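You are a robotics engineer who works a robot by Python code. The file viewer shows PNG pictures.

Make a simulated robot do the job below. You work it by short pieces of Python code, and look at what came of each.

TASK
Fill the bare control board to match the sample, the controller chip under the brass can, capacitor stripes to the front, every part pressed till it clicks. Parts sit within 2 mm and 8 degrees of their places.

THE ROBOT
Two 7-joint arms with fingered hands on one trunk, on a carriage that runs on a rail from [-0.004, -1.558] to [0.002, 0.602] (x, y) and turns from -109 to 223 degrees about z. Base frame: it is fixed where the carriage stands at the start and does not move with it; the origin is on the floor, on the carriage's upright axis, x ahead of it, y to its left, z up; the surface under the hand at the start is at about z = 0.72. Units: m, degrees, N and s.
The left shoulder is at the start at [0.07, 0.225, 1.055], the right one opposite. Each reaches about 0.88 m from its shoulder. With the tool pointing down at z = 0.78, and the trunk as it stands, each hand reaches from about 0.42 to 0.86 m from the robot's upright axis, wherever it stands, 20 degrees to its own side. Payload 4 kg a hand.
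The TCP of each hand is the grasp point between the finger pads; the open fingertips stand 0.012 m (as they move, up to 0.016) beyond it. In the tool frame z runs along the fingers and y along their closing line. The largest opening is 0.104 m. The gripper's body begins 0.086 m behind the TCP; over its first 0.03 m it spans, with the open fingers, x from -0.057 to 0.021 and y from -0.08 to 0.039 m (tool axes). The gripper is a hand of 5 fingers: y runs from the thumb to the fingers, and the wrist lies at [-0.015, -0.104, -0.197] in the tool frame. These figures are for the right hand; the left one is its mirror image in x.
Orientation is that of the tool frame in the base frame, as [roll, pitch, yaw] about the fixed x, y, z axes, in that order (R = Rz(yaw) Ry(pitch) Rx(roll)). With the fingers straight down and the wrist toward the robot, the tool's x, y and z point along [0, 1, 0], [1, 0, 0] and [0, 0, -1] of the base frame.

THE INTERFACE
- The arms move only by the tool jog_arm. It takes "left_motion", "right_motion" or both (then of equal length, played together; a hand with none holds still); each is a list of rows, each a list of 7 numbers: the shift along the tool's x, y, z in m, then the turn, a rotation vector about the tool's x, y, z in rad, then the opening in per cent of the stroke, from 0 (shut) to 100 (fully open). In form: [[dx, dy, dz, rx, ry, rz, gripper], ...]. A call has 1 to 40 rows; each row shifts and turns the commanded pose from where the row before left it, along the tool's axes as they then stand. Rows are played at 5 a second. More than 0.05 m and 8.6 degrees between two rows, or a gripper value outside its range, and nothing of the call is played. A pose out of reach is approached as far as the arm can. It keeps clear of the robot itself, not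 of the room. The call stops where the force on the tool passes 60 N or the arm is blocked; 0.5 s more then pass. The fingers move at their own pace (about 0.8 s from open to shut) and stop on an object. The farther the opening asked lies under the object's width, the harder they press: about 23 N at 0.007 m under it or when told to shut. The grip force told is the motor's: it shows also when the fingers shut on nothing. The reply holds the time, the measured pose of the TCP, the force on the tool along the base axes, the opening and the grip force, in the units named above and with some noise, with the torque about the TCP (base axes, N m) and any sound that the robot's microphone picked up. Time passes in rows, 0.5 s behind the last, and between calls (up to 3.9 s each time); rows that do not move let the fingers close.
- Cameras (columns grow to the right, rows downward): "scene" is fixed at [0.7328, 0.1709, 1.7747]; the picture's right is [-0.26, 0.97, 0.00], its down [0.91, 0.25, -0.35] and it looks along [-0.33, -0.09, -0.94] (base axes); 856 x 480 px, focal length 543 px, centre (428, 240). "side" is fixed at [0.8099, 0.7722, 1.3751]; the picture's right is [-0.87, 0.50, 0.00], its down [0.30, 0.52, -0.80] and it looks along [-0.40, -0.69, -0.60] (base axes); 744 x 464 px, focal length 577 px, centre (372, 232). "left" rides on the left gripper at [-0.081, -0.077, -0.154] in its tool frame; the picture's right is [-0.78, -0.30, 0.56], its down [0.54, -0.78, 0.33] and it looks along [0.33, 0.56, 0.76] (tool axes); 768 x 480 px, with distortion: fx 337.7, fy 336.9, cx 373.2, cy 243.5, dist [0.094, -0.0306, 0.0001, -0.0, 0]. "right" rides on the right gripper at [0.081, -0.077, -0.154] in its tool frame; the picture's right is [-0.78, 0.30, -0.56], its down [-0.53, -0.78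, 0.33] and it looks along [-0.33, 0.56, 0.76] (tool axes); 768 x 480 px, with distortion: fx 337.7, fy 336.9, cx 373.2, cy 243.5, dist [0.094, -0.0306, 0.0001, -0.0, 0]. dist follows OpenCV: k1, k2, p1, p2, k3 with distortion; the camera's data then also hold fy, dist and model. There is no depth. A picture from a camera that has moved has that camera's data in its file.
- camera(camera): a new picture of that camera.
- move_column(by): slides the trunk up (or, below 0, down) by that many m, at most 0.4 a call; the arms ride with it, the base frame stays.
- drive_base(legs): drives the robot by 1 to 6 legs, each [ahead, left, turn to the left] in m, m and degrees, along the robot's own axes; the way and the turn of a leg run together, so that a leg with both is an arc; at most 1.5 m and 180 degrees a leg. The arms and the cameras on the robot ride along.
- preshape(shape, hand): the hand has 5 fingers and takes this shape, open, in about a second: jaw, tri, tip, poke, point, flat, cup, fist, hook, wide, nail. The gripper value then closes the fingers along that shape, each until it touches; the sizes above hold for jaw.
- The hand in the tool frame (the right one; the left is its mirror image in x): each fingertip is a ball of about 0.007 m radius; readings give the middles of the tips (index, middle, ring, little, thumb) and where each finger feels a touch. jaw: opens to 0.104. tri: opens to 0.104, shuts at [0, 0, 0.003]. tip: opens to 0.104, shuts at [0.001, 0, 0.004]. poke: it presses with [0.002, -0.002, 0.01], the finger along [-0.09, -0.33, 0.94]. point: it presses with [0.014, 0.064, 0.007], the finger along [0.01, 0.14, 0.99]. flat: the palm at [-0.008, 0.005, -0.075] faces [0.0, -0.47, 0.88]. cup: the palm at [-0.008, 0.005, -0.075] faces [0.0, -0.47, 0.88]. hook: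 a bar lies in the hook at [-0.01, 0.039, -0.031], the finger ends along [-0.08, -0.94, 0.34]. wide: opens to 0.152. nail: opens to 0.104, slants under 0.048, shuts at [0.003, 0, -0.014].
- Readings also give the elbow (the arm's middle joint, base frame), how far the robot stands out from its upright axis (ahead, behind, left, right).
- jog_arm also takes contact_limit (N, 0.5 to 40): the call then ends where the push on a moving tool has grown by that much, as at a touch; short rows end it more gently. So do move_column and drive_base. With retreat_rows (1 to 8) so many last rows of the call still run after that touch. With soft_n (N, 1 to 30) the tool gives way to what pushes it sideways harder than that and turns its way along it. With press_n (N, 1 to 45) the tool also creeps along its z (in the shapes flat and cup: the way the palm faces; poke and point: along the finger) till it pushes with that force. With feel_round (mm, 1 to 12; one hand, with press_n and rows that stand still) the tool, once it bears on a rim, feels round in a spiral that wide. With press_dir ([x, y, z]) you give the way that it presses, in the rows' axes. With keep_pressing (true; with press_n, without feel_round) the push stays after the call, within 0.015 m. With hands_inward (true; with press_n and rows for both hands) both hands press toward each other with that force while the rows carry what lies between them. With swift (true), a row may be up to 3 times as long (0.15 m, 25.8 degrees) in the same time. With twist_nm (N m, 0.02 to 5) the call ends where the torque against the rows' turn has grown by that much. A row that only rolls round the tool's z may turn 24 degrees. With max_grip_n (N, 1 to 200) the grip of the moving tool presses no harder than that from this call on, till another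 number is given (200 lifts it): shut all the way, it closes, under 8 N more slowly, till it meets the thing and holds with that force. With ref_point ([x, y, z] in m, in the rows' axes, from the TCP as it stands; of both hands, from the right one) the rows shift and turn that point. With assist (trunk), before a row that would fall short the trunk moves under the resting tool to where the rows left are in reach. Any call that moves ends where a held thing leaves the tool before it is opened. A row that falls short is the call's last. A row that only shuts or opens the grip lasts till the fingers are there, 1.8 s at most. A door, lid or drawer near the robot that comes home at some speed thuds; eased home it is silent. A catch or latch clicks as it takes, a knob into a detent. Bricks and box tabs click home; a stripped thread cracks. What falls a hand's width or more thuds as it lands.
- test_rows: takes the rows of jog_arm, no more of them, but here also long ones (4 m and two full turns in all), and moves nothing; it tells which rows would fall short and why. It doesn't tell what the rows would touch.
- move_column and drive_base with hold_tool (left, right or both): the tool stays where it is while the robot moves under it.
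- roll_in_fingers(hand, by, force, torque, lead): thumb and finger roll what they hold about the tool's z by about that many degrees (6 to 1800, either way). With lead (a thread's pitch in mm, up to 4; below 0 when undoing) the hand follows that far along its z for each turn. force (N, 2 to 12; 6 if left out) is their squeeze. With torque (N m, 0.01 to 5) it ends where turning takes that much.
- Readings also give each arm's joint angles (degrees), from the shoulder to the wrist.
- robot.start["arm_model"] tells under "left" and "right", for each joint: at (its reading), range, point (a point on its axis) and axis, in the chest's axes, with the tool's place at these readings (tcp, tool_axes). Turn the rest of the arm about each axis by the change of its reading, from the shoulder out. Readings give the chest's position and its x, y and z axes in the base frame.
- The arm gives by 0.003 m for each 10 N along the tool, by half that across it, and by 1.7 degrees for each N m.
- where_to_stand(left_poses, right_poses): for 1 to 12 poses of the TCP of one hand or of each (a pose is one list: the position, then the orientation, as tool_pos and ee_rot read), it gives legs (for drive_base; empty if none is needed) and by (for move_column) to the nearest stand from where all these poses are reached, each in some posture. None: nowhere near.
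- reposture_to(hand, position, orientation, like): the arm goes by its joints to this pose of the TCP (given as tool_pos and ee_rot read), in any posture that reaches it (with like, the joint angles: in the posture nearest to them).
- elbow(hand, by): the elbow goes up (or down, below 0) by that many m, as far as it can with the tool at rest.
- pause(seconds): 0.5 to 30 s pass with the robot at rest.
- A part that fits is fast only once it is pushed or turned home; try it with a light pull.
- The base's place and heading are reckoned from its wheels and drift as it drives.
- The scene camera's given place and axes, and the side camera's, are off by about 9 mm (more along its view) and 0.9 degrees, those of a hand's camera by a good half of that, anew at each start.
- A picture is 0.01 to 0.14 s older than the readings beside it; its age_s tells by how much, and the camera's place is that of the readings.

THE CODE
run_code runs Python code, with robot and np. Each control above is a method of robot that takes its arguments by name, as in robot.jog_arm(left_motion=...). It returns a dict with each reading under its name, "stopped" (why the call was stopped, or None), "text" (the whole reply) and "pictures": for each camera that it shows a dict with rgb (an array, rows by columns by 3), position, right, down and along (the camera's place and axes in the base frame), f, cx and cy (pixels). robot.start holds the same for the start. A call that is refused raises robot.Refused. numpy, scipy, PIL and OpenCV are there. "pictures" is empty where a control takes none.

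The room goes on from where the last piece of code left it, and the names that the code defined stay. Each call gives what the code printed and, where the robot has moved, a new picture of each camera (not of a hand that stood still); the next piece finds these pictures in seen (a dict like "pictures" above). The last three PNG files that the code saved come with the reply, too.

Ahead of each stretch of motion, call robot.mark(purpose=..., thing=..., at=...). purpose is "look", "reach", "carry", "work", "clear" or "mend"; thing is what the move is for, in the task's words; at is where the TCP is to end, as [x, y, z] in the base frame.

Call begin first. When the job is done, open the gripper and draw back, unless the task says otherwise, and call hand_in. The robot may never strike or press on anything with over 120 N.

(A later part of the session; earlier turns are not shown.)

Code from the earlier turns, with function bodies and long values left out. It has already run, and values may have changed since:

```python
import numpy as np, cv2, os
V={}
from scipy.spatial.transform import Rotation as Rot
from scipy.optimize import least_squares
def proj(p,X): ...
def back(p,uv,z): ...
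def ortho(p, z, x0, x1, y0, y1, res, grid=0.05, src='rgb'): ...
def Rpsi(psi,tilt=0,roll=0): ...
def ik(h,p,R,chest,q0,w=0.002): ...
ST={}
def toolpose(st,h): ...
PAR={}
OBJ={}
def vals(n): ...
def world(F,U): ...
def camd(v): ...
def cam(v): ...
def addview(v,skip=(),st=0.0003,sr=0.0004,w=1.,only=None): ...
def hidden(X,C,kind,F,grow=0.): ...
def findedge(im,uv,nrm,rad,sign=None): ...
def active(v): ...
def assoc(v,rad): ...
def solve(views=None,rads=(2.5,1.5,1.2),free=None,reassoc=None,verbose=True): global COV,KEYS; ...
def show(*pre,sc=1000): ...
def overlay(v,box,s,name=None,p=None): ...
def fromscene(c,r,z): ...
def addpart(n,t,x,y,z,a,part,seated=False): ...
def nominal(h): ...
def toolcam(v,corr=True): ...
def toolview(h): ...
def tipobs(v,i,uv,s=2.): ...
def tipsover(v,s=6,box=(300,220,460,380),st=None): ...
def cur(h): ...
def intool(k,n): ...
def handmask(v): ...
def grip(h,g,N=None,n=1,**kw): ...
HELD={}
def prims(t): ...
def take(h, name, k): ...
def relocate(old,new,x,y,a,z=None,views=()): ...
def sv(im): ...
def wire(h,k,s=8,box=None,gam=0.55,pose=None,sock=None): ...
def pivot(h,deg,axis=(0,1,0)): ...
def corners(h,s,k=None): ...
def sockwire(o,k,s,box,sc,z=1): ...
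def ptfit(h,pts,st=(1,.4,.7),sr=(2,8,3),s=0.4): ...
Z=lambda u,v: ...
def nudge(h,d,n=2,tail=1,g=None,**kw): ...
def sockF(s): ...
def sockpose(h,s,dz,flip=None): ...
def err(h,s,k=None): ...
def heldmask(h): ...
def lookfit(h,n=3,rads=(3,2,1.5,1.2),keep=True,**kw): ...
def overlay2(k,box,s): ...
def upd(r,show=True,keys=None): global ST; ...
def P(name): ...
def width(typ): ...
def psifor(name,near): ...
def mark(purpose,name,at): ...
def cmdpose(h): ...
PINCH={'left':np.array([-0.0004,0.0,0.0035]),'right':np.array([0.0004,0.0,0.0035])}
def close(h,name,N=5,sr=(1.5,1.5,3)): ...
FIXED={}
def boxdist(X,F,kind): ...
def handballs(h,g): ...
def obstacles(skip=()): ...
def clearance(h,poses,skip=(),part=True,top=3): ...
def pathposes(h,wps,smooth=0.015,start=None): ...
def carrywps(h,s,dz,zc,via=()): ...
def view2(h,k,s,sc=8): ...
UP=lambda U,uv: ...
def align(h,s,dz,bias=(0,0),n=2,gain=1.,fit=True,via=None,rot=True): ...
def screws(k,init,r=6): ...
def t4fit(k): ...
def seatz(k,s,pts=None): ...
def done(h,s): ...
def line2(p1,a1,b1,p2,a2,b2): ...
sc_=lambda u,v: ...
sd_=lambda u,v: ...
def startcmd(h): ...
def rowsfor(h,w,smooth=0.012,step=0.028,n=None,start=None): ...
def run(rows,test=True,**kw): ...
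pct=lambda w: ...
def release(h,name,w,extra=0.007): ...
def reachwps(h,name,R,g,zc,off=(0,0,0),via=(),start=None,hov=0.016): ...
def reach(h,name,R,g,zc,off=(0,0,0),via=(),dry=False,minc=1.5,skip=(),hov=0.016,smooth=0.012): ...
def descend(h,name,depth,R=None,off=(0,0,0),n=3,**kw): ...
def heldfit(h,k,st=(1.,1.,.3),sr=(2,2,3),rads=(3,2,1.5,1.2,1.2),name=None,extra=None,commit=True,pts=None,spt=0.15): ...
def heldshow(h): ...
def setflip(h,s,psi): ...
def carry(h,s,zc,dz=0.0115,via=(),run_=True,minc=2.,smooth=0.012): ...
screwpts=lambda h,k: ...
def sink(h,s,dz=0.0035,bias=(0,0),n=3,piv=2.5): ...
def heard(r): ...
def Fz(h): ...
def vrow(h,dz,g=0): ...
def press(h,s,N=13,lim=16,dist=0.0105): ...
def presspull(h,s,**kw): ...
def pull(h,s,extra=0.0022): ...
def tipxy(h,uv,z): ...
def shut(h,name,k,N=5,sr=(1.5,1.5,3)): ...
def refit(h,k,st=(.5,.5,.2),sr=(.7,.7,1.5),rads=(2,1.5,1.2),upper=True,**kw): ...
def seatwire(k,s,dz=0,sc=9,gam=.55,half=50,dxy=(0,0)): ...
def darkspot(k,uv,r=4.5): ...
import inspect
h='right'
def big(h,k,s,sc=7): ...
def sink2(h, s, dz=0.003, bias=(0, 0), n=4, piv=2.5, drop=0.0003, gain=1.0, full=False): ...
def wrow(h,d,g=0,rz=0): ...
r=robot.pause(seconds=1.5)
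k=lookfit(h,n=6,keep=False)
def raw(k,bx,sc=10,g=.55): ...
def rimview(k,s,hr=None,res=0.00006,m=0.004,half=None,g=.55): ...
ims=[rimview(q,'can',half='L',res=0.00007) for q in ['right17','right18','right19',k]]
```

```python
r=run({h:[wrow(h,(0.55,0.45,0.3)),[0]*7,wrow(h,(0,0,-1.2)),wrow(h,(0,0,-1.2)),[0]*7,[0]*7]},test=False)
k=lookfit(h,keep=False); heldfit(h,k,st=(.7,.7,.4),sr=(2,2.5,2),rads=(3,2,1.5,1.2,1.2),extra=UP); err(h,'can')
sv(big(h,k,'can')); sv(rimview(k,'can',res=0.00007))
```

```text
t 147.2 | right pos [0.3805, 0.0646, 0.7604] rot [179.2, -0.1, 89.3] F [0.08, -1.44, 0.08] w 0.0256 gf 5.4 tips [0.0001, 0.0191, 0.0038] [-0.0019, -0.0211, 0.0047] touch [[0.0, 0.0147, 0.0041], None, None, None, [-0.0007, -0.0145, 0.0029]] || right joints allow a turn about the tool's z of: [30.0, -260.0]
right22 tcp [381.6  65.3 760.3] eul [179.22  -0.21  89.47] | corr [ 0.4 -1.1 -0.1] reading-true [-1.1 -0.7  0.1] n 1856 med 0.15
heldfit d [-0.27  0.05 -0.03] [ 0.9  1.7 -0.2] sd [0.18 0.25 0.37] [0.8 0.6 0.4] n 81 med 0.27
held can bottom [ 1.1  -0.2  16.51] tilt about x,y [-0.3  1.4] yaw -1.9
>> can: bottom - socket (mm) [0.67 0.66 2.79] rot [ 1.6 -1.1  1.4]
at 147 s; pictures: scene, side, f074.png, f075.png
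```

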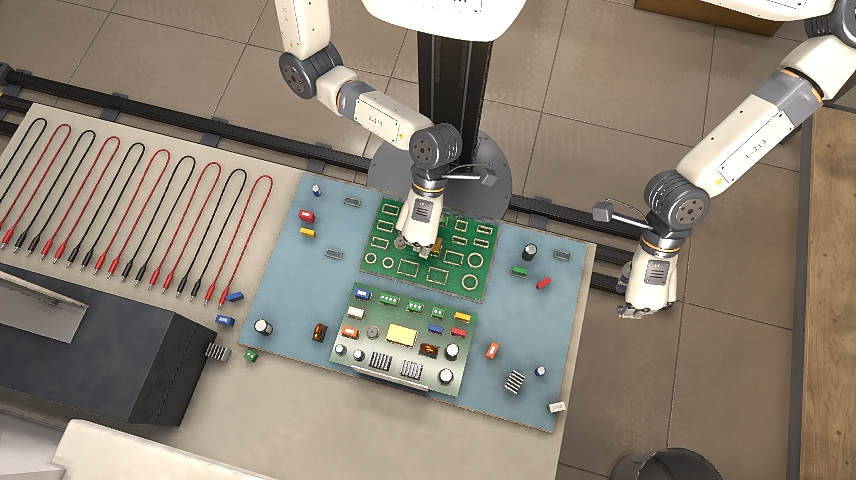

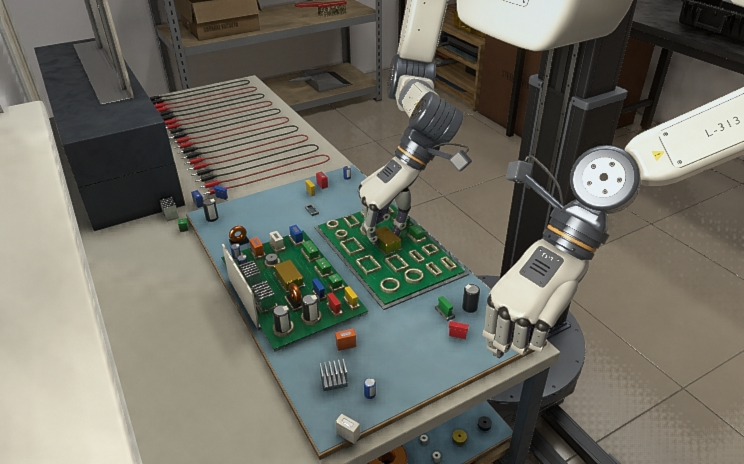

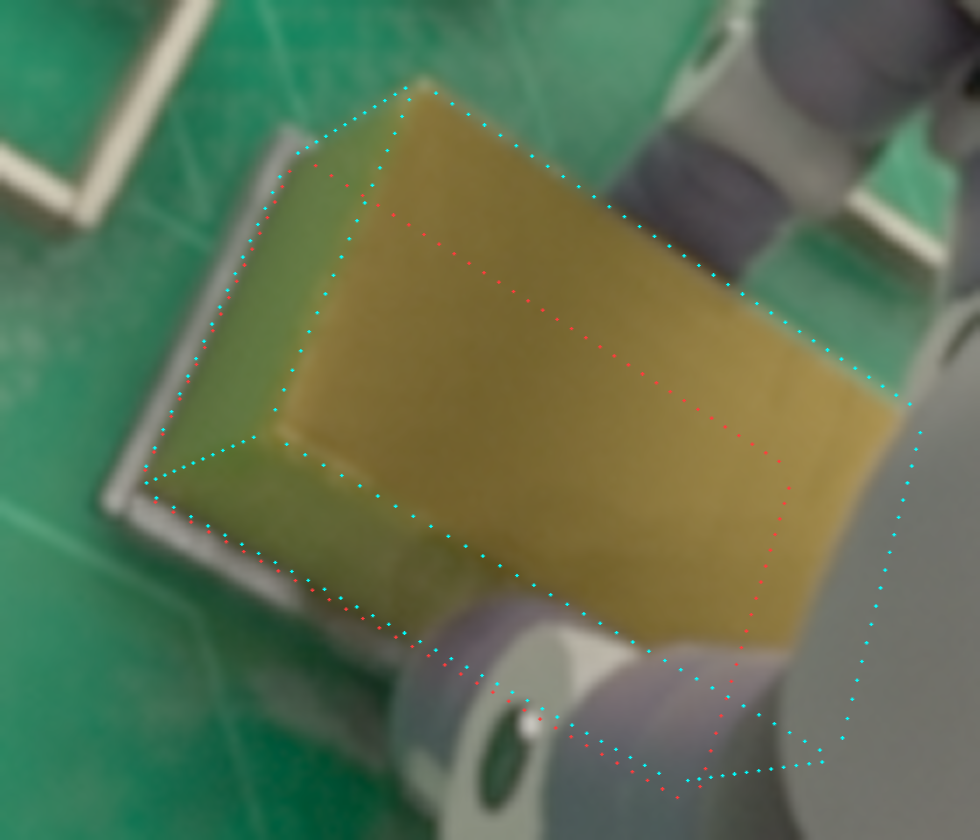

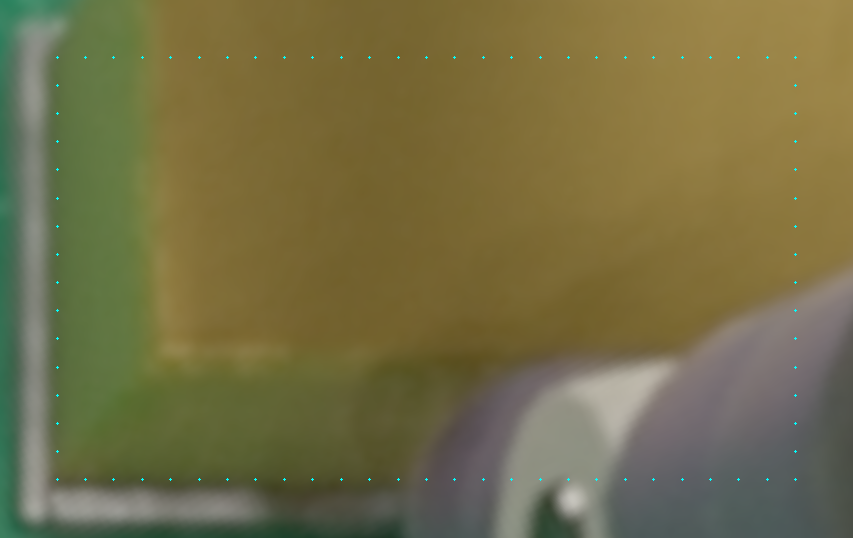

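```python
pivot(h,2); heldfit(h,k,st=(.7,.7,.4),sr=(2,3,2),rads=(3,2,1.5,1.2,1.2),extra=UP); err(h,'can')
r=run({h:[wrow(h,(-0.1,-0.7,0)),wrow(h,(0,-0.7,0)),[0]*7,[0]*7,[0]*7]},test=False)
k=lookfit(h,keep=False); heldfit(h,k,st=(.7,.7,.4),sr=(2,3,2),rads=(3,2,1.5,1.2,1.2),extra=UP); err(h,'can')
sv(big(h,k,'can')); sv(rimview(k,'can',res=0.00007))
```

```text
heldfit d [ 0.02 -0.01  0.01] [ 0.2 -1.8 -0.1] sd [0.18 0.25 0.37] [0.8 0.6 0.4] n 81 med 0.27
held can bottom [ 1.17 -0.26 16.51] tilt about x,y [-0.1  1.6] yaw -2.0
>> can: bottom - socket (mm) [0.61 0.73 2.78] rot [ 1.8 -0.9  1.5]
t 148.6 | right pos [0.3809, 0.0646, 0.7603] rot [179.2, -0.2, 89.5] F [-0.1, -0.34, 1.37] w 0.0252 gf 5.3 tips [0.0001, 0.0191, 0.0038] [0.0, -0.0217, 0.0031] touch [[-0.0004, 0.0141, 0.0037], None, None, None, [0.0, -0.0162, 0.0035]] || right joints allow a turn about the tool's z of: [30.0, -260.0]
right23 tcp [381.8  63.3 760. ] eul [179.25  -0.25  89.52] | corr [ 0.7  1.2 -0.2] reading-true [-0.9  1.3  0.3] n 1908 med 0.15
heldfit d [ 0.87 -0.4   0.17] [-0.5 -0.3  1.7] sd [0.18 0.25 0.37] [0.7 0.5 0.4] n 85 med 0.18
held can bottom [ 1.99 -0.51 16.69] tilt about x,y [-0.7  1.3] yaw -0.3
>> can: bottom - socket (mm) [ 0.58 -0.41  2.27] rot [ 1.6 -1.4 -0.2]
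at 149 s; pictures: scene, side, f076.png, f077.png
```

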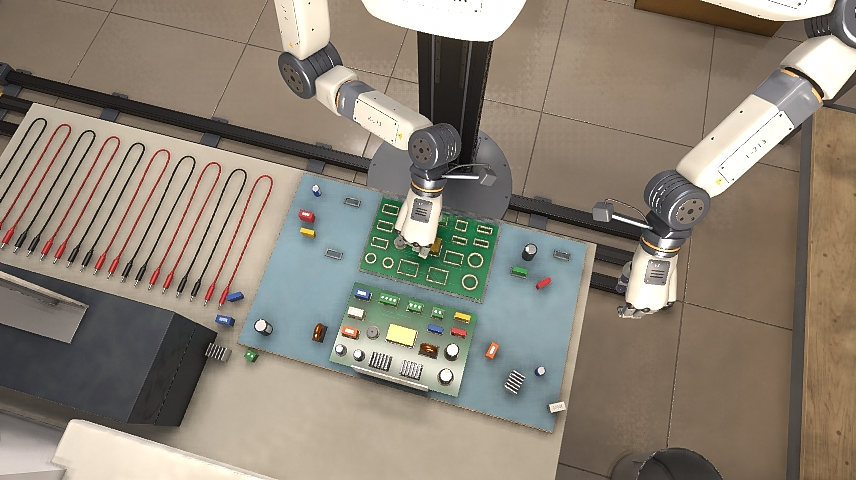

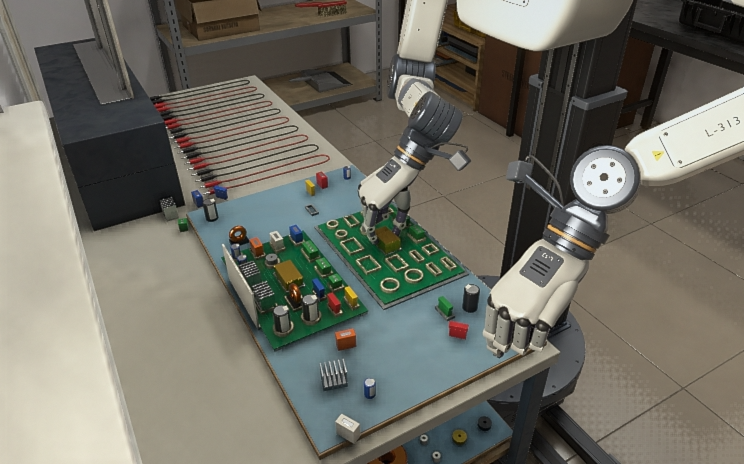

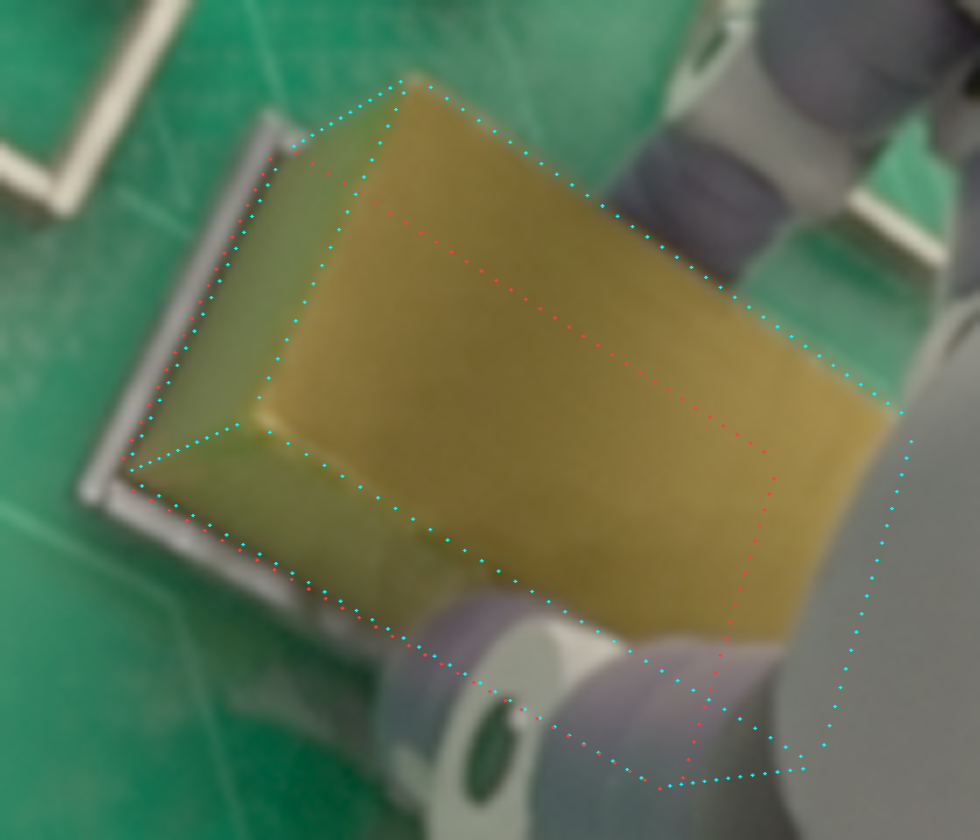

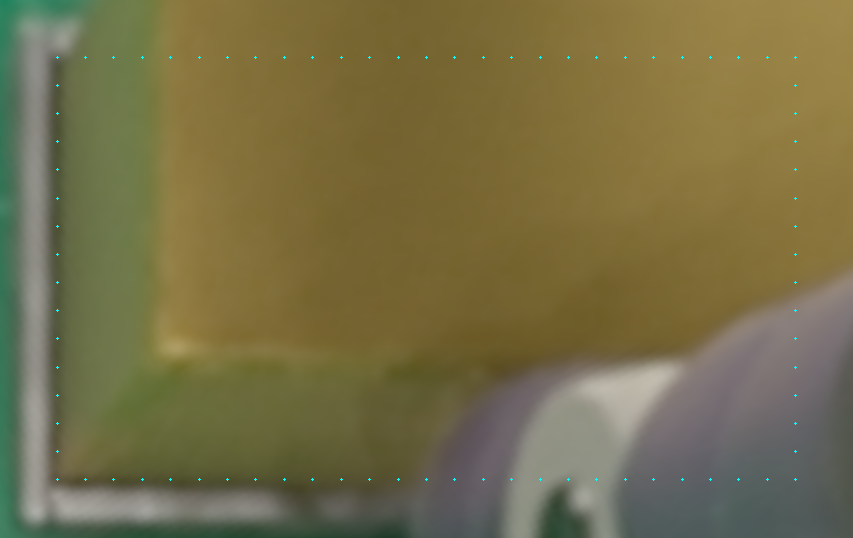

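```python
k,ok=presspull('right','can',dist=0.009); print(ok)
sv(rimview(k,'can',res=0.00007))
```

```text
t 150.4 | right pos [0.3808, 0.0638, 0.7559] rot [179.0, -0.2, 89.5] F [-1.6, -0.8, 11.2] w 0.0261 gf 13.1 tips [0.0001, 0.0183, 0.0037] [-0.0007, -0.0212, 0.0026] touch [[-0.0003, 0.0134, 0.0038], None, None, None, [-0.0008, -0.016, 0.0034]] || right joints allow a turn about the tool's z of: [30.0, -260.0] || heard: snap
t 151.2 | right pos [0.3806, 0.0645, 0.7582] rot [179.4, -0.1, 89.4] F [0.59, 0.58, -0.41] w 0.0259 gf 13.0 tips [0.0002, 0.0193, 0.0037] [0.0014, -0.0208, 0.003] touch [[0.0003, 0.0139, 0.0044], None, None, None, [0.0002, -0.0159, 0.0029]] || right joints allow a turn about the tool's z of: [30.0, -260.0]
right24 tcp [381.8  64.3 757.5] eul [ 1.7923e+02 -1.5000e-01  8.9470e+01] | corr [0.5 0.3 0.2] reading-true [-1.2  0.2  0.7] n 1872 med 0.16
True
at 151 s; pictures: scene, side, f078.png, f079.png
```

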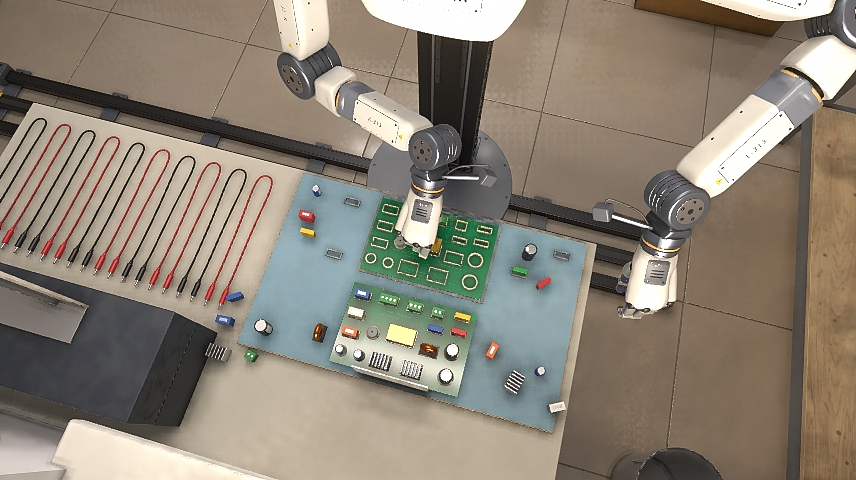

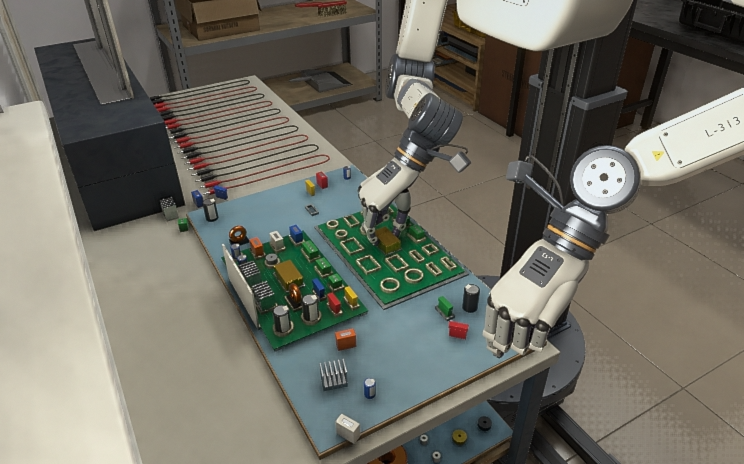

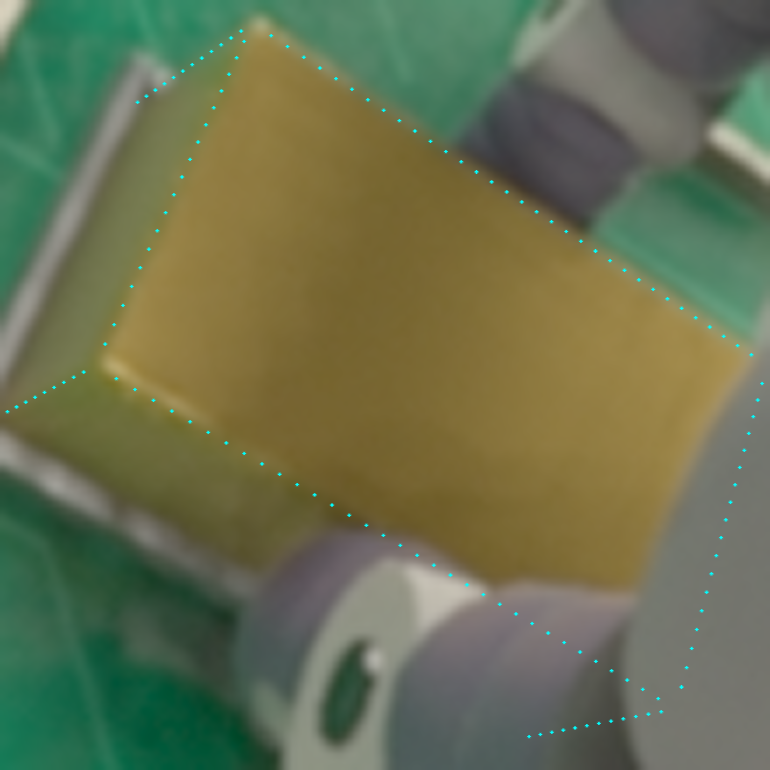

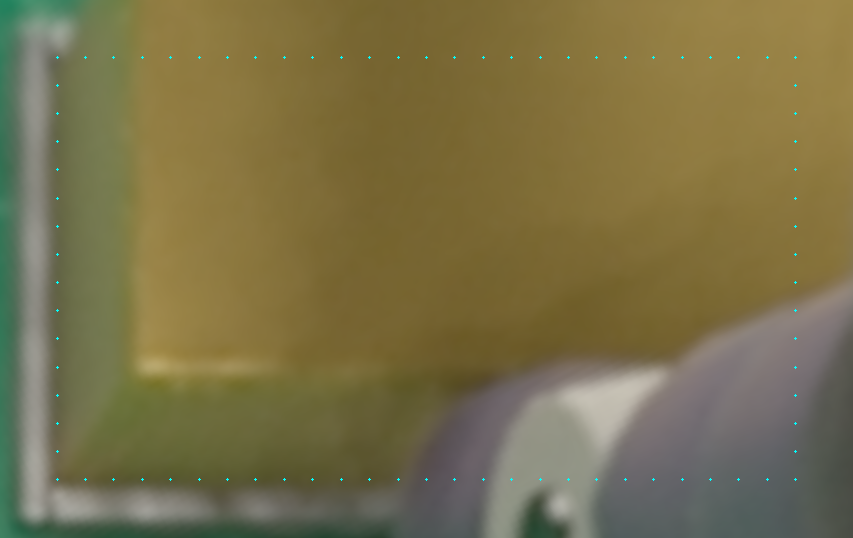

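```python
done('right','can')
print(FIXED)
print(P('t2'),PAR['t2.L'],PAR['t2.W'],PAR['t2.H'],PAR['z.table'],PAR['z.mat'])
for s in ['t4','t3','t2','yellow','red','bluef','bluer','white','orange','tor','hs1','hs2','sc1','sc2','lcapA','lcapB','buz','can']: print(s,np.round(sockF(s)*1000,1)[[0,1,4,5,6]])
```

```text
{'mat': (array([0.47477467, 0.07141252, 0.72248991, 1.569077  , 0.6135049 ,
       0.37420328, 0.012     ]), 'box'), 'instr': (array([ 0.7445, -0.585 ,  0.722 ,  0.    ,  0.177 ,  0.6   ,  0.189 ]), 'box'), 'sill': (array([0.94, 0.2 , 0.93, 0.  , 0.2 , 1.05, 0.05]), 'box'), 'sign2': (array([ 0.7 , -0.65,  0.91,  0.  ,  0.06,  0.46,  0.4 ]), 'box'), 'plug': (array([ 0.586 , -0.2985,  0.722 ,  0.    ,  0.05  ,  0.011 ,  0.011 ]), 'box')}
(array([ 0.68023291, -0.20078087]), np.float64(0.7210746072349096), np.float64(0.7410209321949632), np.float64(74.19708557494178), 't2') 0.01811382493304812 0.016174278717179625 0.019946324960053635 0.7210746072349096 0.7334065098475453
t4 [320.9  22.9  33.9  16.1  19.8]
t3 [320.9  75.8  25.8  15.9  19.9]
t2 [321.  120.7  18.1  16.2  19.9]
yellow [317.  168.7  25.7   7.8  15.9]
red [347.  168.6  25.7   7.8  15.9]
bluef [353.  124.7  25.7   7.8  15.9]
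bluer [325.  -29.1  28.   14.   25.8]
white [362.9 -29.   28.   14.   25.8]
orange [400.9 -29.   28.   14.   25.8]
tor [392.9 122.7  31.4  19.3   4.6]
hs1 [436.8 100.8  34.   23.8  31.4]
hs2 [436.8  40.9  34.   23.8  31.4]
sc1 [436.8  -1.1  14.9  14.9  25.8]
sc2 [436.9 -37.   14.9  14.9  25.8]
lcapA [385.9 165.6  24.2  24.2  41.7]
lcapB [432.8 165.7  24.2  24.2  41.7]
buz [388.9  10.9  19.5  19.5  15.6]
can [380.9  65.8  51.7  29.6  20.6]
at 151 s; pictures: none, as the robot has not moved
```

```python
h='right'
chest=np.array(ST['chest position']); q0=np.array(ST['right_joint angles'])
xy,zb,zt,a,typ=P('t2')
HS=HELD.copy()
for roll in [0,-10,-15,-20,-25,-30]:
  for tilt in [0,]:
    R=Rpsi(a,tilt,roll); p=np.r_[xy,zt-0.007]-R@PINCH[h]
    print('roll',roll,'tilt',tilt,end=' '); clearance(h,[(p+[0,0,dz],R,0.028) for dz in (0,0.01,0.025)],skip=['P_t2'],top=4)
    q,e,m=ik(h,p,R,chest,q0); print('   pick ik',np.round(q),round(e,4),round(m,1),end=' | ')
    R=Rpsi(90,tilt,roll); p=sockF('t2')[:3]+[0,0,0.013]-R@PINCH[h]
    q,e,m=ik(h,p,R,chest,q0); print('place ik',np.round(q),round(e,4),round(m,1)); clearance(h,[(p,R,0.021)],top=4)
```

```text
roll 0 tilt 0 clearance right [(-31.5, 'instr', (0, 25)), (4.9, 'mat', (0, 6)), (7.6, 'P_hsR', (0, 8)), (36.7, 'P_lcapR', (0, 8))]
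   pick ik [ 61.  10. -62.   8. 105. -61. -96.] 0.0855 6.5 | place ik [ 36.  16. -81. 100.  46. -54. -12.] 0.0 38.6
clearance right [(3.0, 'B_t3', (0, 7)), (12.1, 'mat', (0, 6)), (36.6, 'B_can', (0, 8)), (46.5, 'B_t4', (0, 8))]
roll -10 tilt 0 clearance right [(-22.2, 'instr', (0, 25)), (4.8, 'mat', (0, 6)), (10.0, 'P_hsR', (0, 8)), (29.7, 'P_lcapR', (0, 10))]
   pick ik [ 54.  21. -61.  34.  97. -51. -87.] 0.0001 32.2 | place ik [ 35.  17. -85. 104.  30. -54.  -7.] 0.0001 39.5
clearance right [(3.0, 'B_t3', (0, 7)), (12.0, 'mat', (0, 6)), (38.4, 'B_can', (0, 6)), (46.4, 'B_t4', (0, 8))]
roll -15 tilt 0 clearance right [(-9.9, 'instr', (0, 25)), (4.7, 'mat', (0, 6)), (11.3, 'P_hsR', (0, 8)), (25.8, 'P_lcapR', (0, 10))]
   pick ik [ 51.  24. -60.  43.  93. -46. -84.] 0.0 41.0 | place ik [ 35.  17. -88. 106.  22. -53.  -3.] 0.0 37.8
clearance right [(2.9, 'B_t3', (0, 7)), (12.0, 'mat', (0, 6)), (38.5, 'B_can', (0, 6)), (46.4, 'B_t4', (0, 8))]
roll -20 tilt 0 clearance right [(3.9, 'instr', (0, 25)), (4.7, 'mat', (0, 6)), (12.6, 'P_hsR', (0, 8)), (21.8, 'P_lcapR', (0, 10))]
   pick ik [ 49.  28. -63.  50.  92. -39. -82.] 0.0 47.6 | place ik [ 33.  17. -88. 107.  15. -54.  -2.] 0.0 36.5
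clearance right [(2.9, 'B_t3', (0, 7)), (12.0, 'mat', (0, 6)), (38.5, 'B_can', (0, 6)), (46.2, 'B_t4', (0, 8))]
roll -25 tilt 0 clearance right [(4.0, 'mat', (0, 7)), (13.9, 'P_hsR', (0, 8)), (18.1, 'P_lcapR', (0, 10)), (18.5, 'instr', (0, 25))]
   pick ik [ 48.  30. -65.  55.  89. -33. -80.] 0.0 52.8 | place ik [ 30.  17. -88. 108.   7. -55.  -2.] 0.0 35.7
clearance right [(2.5, 'B_t3', (0, 8)), (12.0, 'mat', (0, 6)), (38.6, 'B_can', (0, 6)), (46.1, 'B_t4', (0, 8))]
roll -30 tilt 0 clearance right [(3.2, 'mat', (0, 7)), (14.5, 'P_lcapR', (0, 10)), (15.2, 'P_hsR', (0, 6)), (32.6, 'instr', (0, 24))]
   pick ik [ 46.  31. -65.  59.  84. -28. -78.] 0.0 54.4 | place ik [ 27.  17. -88. 109.  -1. -55.  -3.] 0.0 35.3
clearance right [(2.0, 'B_t3', (0, 8)), (12.0, 'mat', (0, 6)), (38.6, 'B_can', (0, 6)), (46.0, 'B_t4', (0, 8))]
at 151 s; pictures: none, as the robot has not moved
```

```python
release('right','can',0.030,0.008)
Rt=Rpsi(P('t2')[3],0,-26)
st=startcmd(h); w=reachwps(h,'t2',Rt,pct(0.018+0.011),0.808,(0,0,0),(),st,0.018)
clearance(h,pathposes(h,w,0.012,st),top=5)
rows=rowsfor(h,w,0.012,start=st); print(len(rows)); print(robot.test_rows(right_motion=rows)['text'][:600])
```

```text
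t 152.9 | right pos [0.3806, 0.0645, 0.7585] rot [179.4, -0.1, 89.5] F [0.23, 0.3, -0.11] w 0.0382 gf 0.0 tips [0.0007, 0.0261, 0.0038] [-0.0014, -0.0265, 0.0032] touch None || right joints allow a turn about the tool's z of: [30.0, -260.0]
clearance right [(1.8, 'B_can', (0, 6)), (9.6, 'B_chip', (0, 6)), (11.9, 'P_t2', (50, 0)), (12.3, 'mat', (0, 6)), (15.1, 'P_hsR', (50, 6))]
18
every row is in reach
right fingertips at the last pose, as now bent (base frame): [[0.686, -0.177, 0.758], [0.664, -0.202, 0.807], [0.673, -0.208, 0.822], [0.679, -0.21, 0.833], [0.672, -0.228, 0.759]]
at 153 s; pictures: scene, right, side
```

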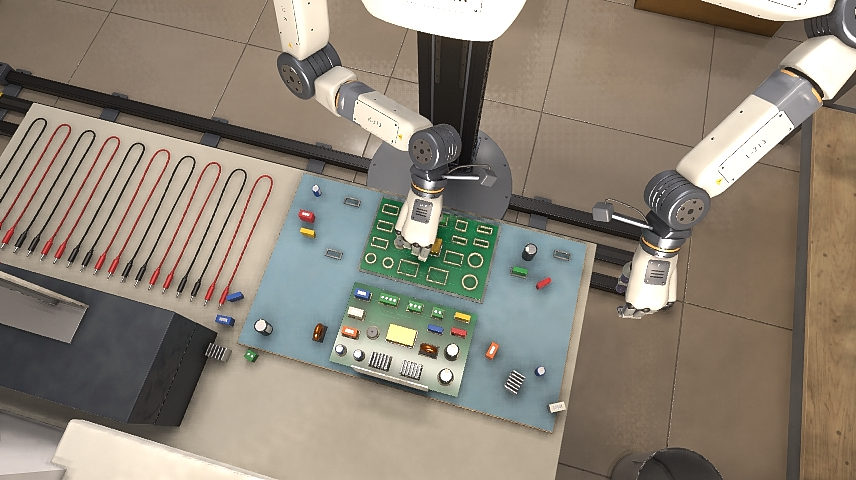

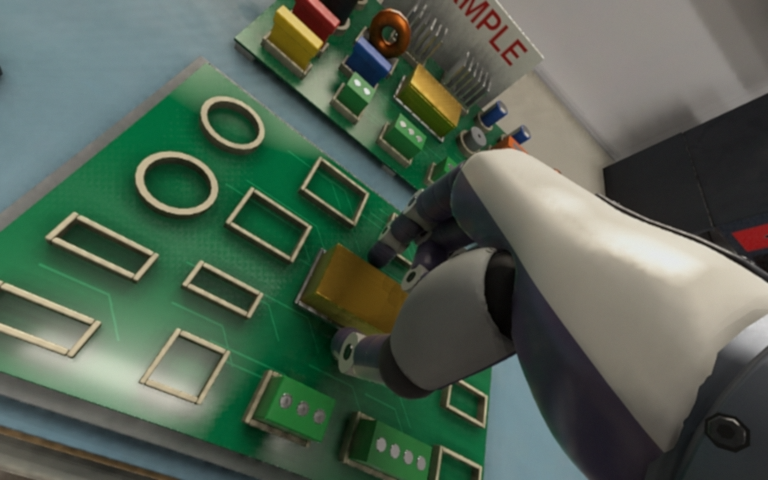

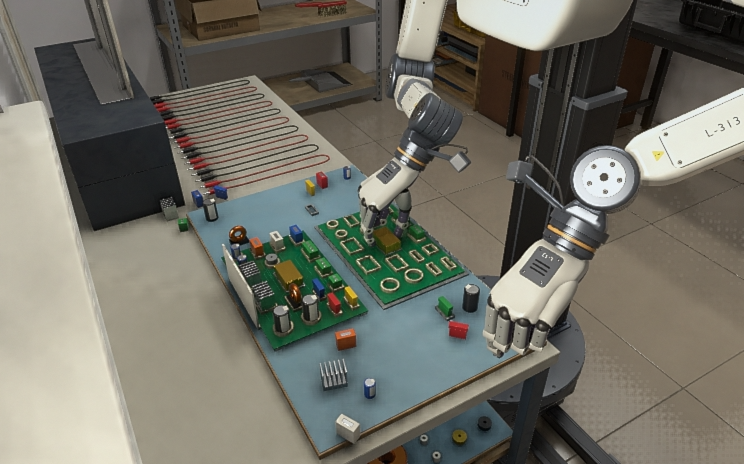

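```python
k=reach('right','t2',Rt,pct(0.018+0.011),0.808,hov=0.018)
```

```text
clearance right [(1.8, 'B_can', (0, 6)), (9.6, 'B_chip', (0, 6)), (11.9, 'P_t2', (50, 0))]
t 156.9 | right pos [0.6769, -0.2005, 0.7609] rot [179.6, 26.3, 163.7] F [-0.1, -0.7, -0.4] w 0.0275 gf 0.0 tips [0.0, 0.0217, 0.0047] [-0.0004, -0.0225, 0.003] touch None || right joints allow a turn about the tool's z of: [10.0, -80.0]
right25 tcp [ 678.  -200.   760.1] eul [179.76  26.33 163.7 ] | corr [-0.   1.   0.4] reading-true [-1.1 -0.5  0.8] n 430 med 0.32
top in tool (array([ 6. , -0.5, 18.5]), np.float64(-89.5))
at 157 s; pictures: scene, right, side, f080.png
```

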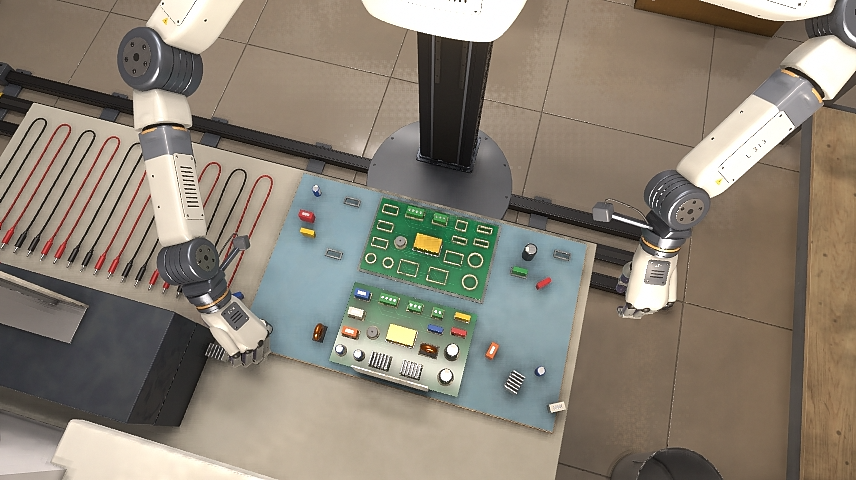

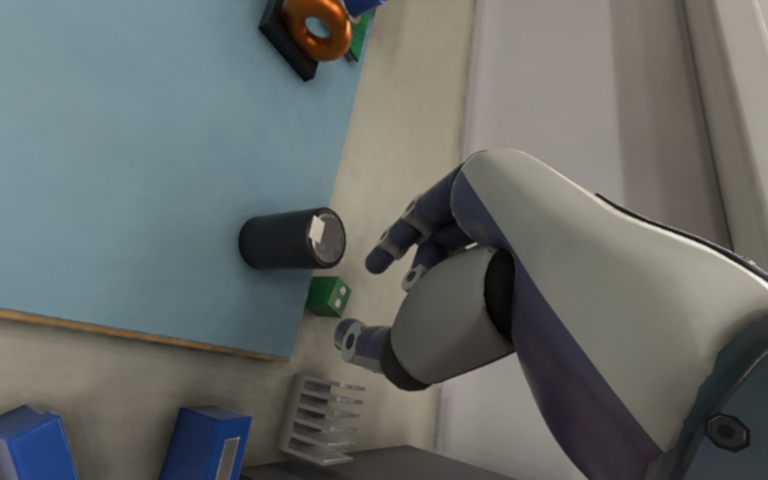

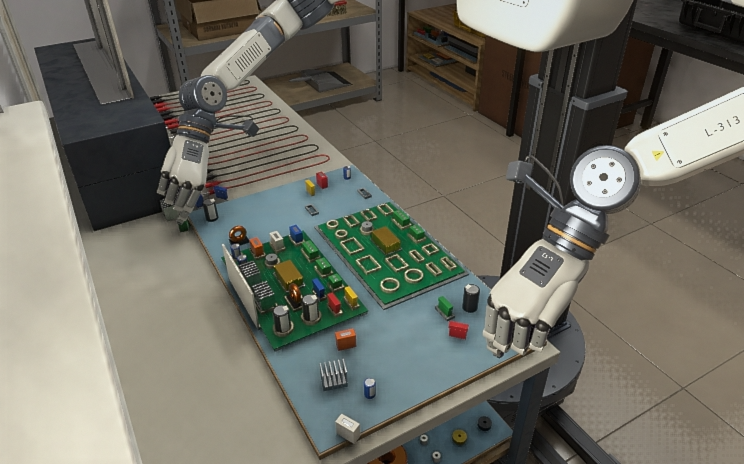

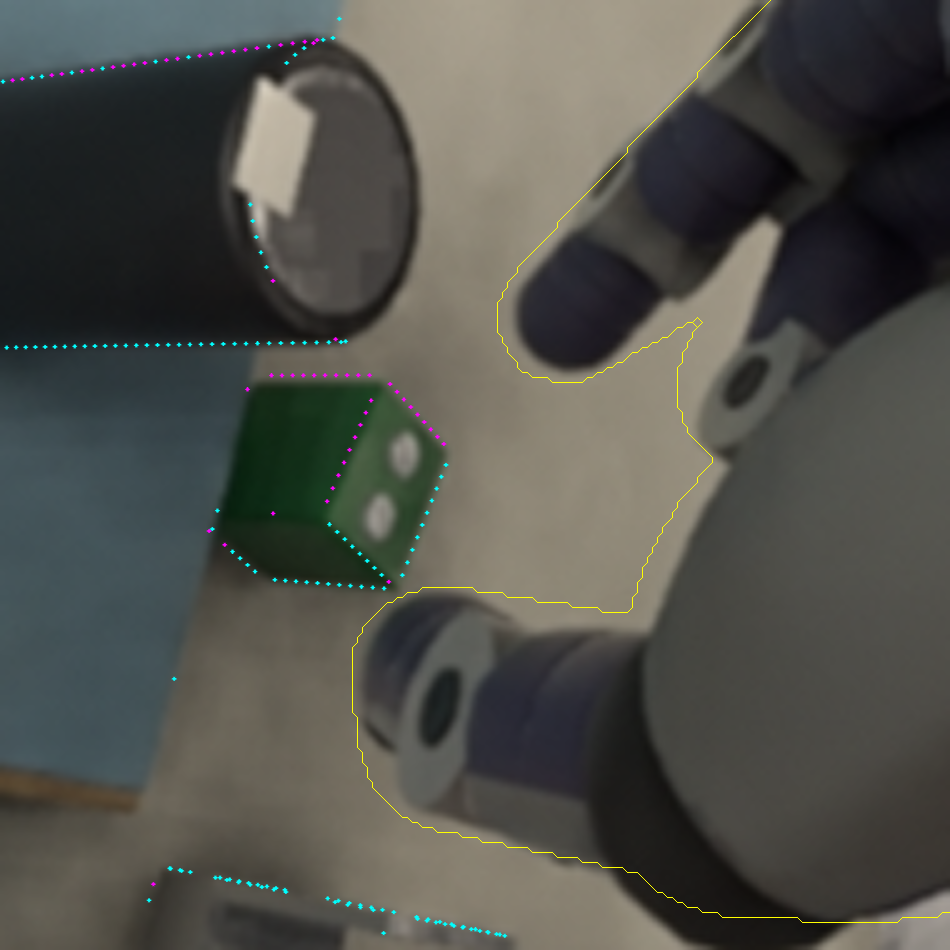

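```python
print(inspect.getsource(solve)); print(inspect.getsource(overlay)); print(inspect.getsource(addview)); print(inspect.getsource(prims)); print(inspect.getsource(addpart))
sv(overlay(k,(0,0,460,480),2.2))
```

```text
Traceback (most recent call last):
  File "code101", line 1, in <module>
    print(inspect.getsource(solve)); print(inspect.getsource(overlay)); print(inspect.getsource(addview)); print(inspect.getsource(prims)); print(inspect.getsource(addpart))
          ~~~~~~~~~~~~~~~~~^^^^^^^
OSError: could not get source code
at 157 s; pictures: none, as the robot has not moved
```

```python
sv(overlay(k,(0,0,460,480),2.2))
print([ (n,OBJ[n]) for n in OBJ if 'tor' in n or 'lcapR' in n])
print({q:round(float(v),4) for q,v in PAR.items() if 'tor' in q or 'cap' in q})
```

```text
[('ki_tor', {'kind': 'box', 'F': [{'k_tor.x': 1.0}, {'k_tor.y': 1.0}, {'z.board': 1.0}, {'board.a': 1.0}, {'tor.L': 1.0, 'tor.gl': 1.0}, {'tor.W': 1.0, 'tor.gw': 1.0}, {'rim.h': 1.0}], 'mode': 'rimi', 'solid': False, 'part': None, 'w': 1.0}), ('ko_tor', {'kind': 'box', 'F': [{'k_tor.x': 1.0}, {'k_tor.y': 1.0}, {'z.board': 1.0}, {'board.a': 1.0}, {'tor.L': 1.0, 'tor.gl': 1.0, 'rim.t': 2}, {'tor.W': 1.0, 'tor.gw': 1.0, 'rim.t': 2}, {'rim.h': 1.0}], 'mode': 'rimo', 'solid': False, 'part': None, 'w': 1.0}), ('S_tor', {'kind': 'box', 'F': [{'k_tor.x': 1.0, 's.dx': 1.0}, {'k_tor.y': 1.0, 's.dy': 1.0}, {'z.sample': 1.0}, {'board.a': 1.0}, {'tor.L': 1.0}, {'tor.W': 1.0}, {'tor.H': 1.0}], 'mode': 'none', 'solid': True, 'part': 'S_tor', 'w': 1.0}), ('S_tor.ring', {'kind': 'box', 'F': [{'k_tor.x': 1.0, 's.dx': 1.0}, {'k_tor.y': 1.0, 's.dy': 1.0}, {'z.sample': 1.0, 'tor.H': 1.0}, {'board.a': 1.0}, {1: 0.034}, {1: 0.011}, {1: 0.032}], 'mode': 'none', 'solid': True, 'part': 'S_tor', 'w': 1.0}), ('B_tor',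 {'kind': 'box', 'F': [{'k_tor.x': 1.0}, {'k_tor.y': 1.0}, {'z.board': 1.0, 'b_tor.z': 1.0}, {'board.a': 1.0}, {'tor.L': 1.0}, {'tor.W': 1.0}, {'tor.H': 1.0}], 'mode': 'none', 'solid': True, 'part': 'B_tor', 'w': 1.0}), ('B_tor.ring', {'kind': 'box', 'F': [{'k_tor.x': 1.0}, {'k_tor.y': 1.0}, {'z.board': 1.0, 'tor.H': 1.0, 'b_tor.z': 1.0}, {'board.a': 1.0}, {1: 0.034}, {1: 0.011}, {1: 0.032}], 'mode': 'none', 'solid': True, 'part': 'B_tor', 'w': 1.0}), ('P_tor', {'kind': 'box', 'F': [{'p_tor.x': 1.0}, {'p_tor.y': 1.0}, {'z.mat': 1.0}, {'p_tor.a': 1.0}, {'tor.L': 1.0}, {'tor.W': 1.0}, {'tor.H': 1.0}], 'mode': 'all', 'solid': True, 'part': 'tor', 'w': 1.0}), ('P_tor.ring', {'kind': 'box', 'F': [{'p_tor.x': 1.0}, {'p_tor.y': 1.0}, {'z.mat': 1.0, 'tor.H': 1.0}, {'p_tor.a': 1.0}, {1: 0.034}, {1: 0.011}, {1: 0.032}], 'mode': 'none', 'solid': True, 'part': 'tor', 'w': 1.0}), ('P_lcapR', {'kind': 'cyl', 'F': [{'p_lcapR.x': 1.0}, {'p_lcapR.y': 1.0}, {'z.mat': 1.0}, {1: 0.0}, {'lcap.L': 1.0}, {'lcap.L': 1.0}, {'lcap.H': 1.0}], 'mode': 'all', 'solid': True, 'part': 'lcapR', 'w': 1})]
{'tor.L': 0.0319, 'tor.H': 0.0046, 'tor.gl': 0.0009, 'tor.W': 0.0194, 'tor.gw': 0.0014, 'lcap.L': 0.0242, 'lcap.H': 0.0418, 'lcap.gl': 0.001, 'scap.L': 0.0149, 'scap.H': 0.0258, 'scap.gl': 0.0013, 'k_lcapB.x': 0.4329, 'k_lcapB.y': 0.1657, 'k_lcapA.x': 0.3859, 'k_lcapA.y': 0.1656, 'k_tor.x': 0.393, 'k_tor.y': 0.1226, 'p_lcapL.x': 0.3435, 'p_lcapL.y': 0.2659, 'p_tor.x': 0.6061, 'p_tor.y': -0.0882, 'p_tor.a': 0.0037, 'p_lcapR.x': 0.6258, 'p_lcapR.y': -0.1914, 'b_lcapB.z': 0.0, 'b_lcapA.z': 0.0, 'b_tor.z': 0.0}
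at 157 s; pictures: f081.png
```

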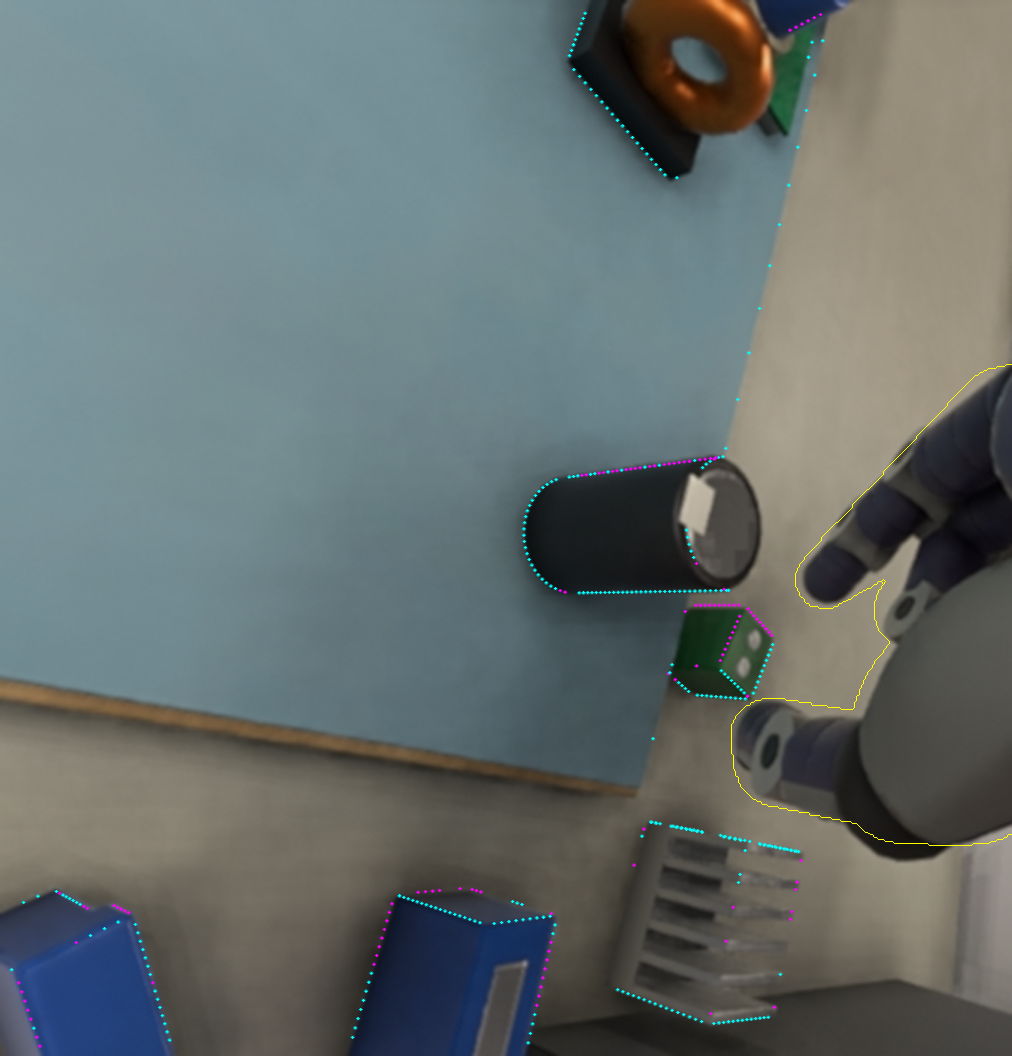

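```python
solve(rads=(2.5,1.5,1.2),reassoc=[k],verbose=False); print(P('t2'),intool(k,'P_t2'),toolcam(k)[0])
sv(overlay(k,(280,240,400,350),8))
```

```text
(array([ 0.68057145, -0.20126948]), np.float64(0.7209788230117317), np.float64(0.7408922880399686), np.float64(74.20125260023268), 't2') (array([ 6. , -0.6, 18.5]), np.float64(-89.5)) [ 0.67800845 -0.19999741  0.76010723]
at 157 s; pictures: f082.png
```

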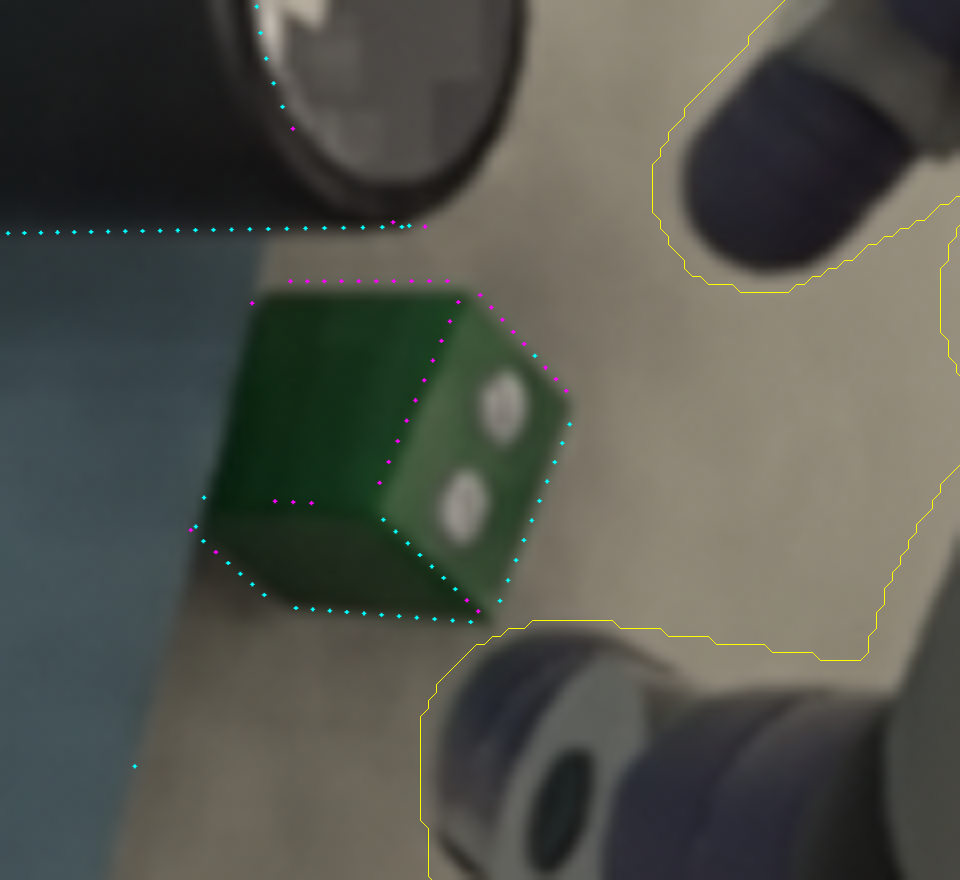

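```python
def px(c,box,s): return (np.array(c,float)+.5)/s-.5+np.array(box[:2])
bx=(280,240); p=cam(k); L,W,Hh=PAR['t2.L'],PAR['t2.W'],PAR['t2.H']
obs=[((L/2,W/2,Hh),(470,293)),((-L/2,W/2,Hh),(381,513)),((-L/2,-W/2,Hh),(492,622)),((L/2,-W/2,Hh),(573,400)),((-L/2,-W/2,0),(275,603))]
def fitpts(p,obs,bx,s,x0,sg):
    X=np.array([a for a,b in obs]); Q=np.array([px(b,bx,s) for a,b in obs])
    def f(x): return np.r_[((proj(p,X@Rot.from_euler('z',x[3]).as_matrix().T+x[:3])-Q)/0.4).ravel(),(x-x0)/sg]
    o=least_squares(f,x0,x_scale=sg); print(np.round(o.x[:3]*1000,2),np.degrees(o.x[3]),np.round(o.fun[:-4]*.4,1)); return o.x
x0=vals('P_t2')[:4]
for sz in (0.0001,0.001,0.005): fitpts(p,obs,bx,8,x0,np.array([.005,.005,sz,.2]))
print(np.round(back(p,np.array([px(c,bx,8) for c in [(503,406),(463,508)]]),x0[2]+Hh+0.0003)*1000,2))
```

```text
[ 680.89 -201.39  720.95] 75.49055758905314 [-0.4 -1.1 -1.2 -0.1  0.4  0.3  0.7  0.3  0.8  0.6]
[ 682.4  -201.04  719.7 ] 75.3854226265506 [-0.4 -0.9 -1.1 -0.1  0.2  0.2  0.5  0.4  1.   0.4]
[ 684.07 -200.65  718.32] 75.27194124088611 [-0.5 -0.6 -1.  -0.2  0.1  0.   0.3  0.6  1.2  0.3]
[[ 681.81 -197.59  741.19]
 [ 679.79 -205.5   741.19]]
at 157 s; pictures: none, as the robot has not moved
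```

```python
PAR['p_t2.x'],PAR['p_t2.y'],PAR['p_t2.a']=0.68085,-0.2014,np.radians(75.4)
Rt=Rpsi(75.4,0,-26)
descend('right','t2',0.0068,R=Rt,contact_limit=4)
k=lookfit('right'); print('top in tool',intool(k,'P_t2'),P('t2')); sv(overlay(k,(290,230,410,350),8))
```

```text
clearance right [(4.6, 'mat', (50, 7)), (12.8, 'P_hsR', (50, 8)), (19.0, 'P_lcapR', (50, 10))]
t 158.4 | right pos [0.6768, -0.2029, 0.7374] rot [179.9, 26.1, 165.7] F [-0.3, 0.4, -0.4] w 0.0275 gf 0.0 tips [0.0, 0.0217, 0.0047] [-0.0004, -0.0225, 0.003] touch None || right joints allow a turn about the tool's z of: [10.0, -60.0]
right26 tcp [ 678.9 -202.   737.4] eul [179.99  26.13 165.68] | corr [ 1.2 -0.3 -0.3] reading-true [-2.1 -0.9  0. ] n 406 med 0.29
top in tool (array([-2.6,  1.1, -2.1]), np.float64(-90.8)) (array([ 0.68053286, -0.20130889]), np.float64(0.7205608837827339), np.float64(0.7404163560334796), np.float64(74.8826548050128), 't2')
at 158 s; pictures: scene, right, side, f083.png
```

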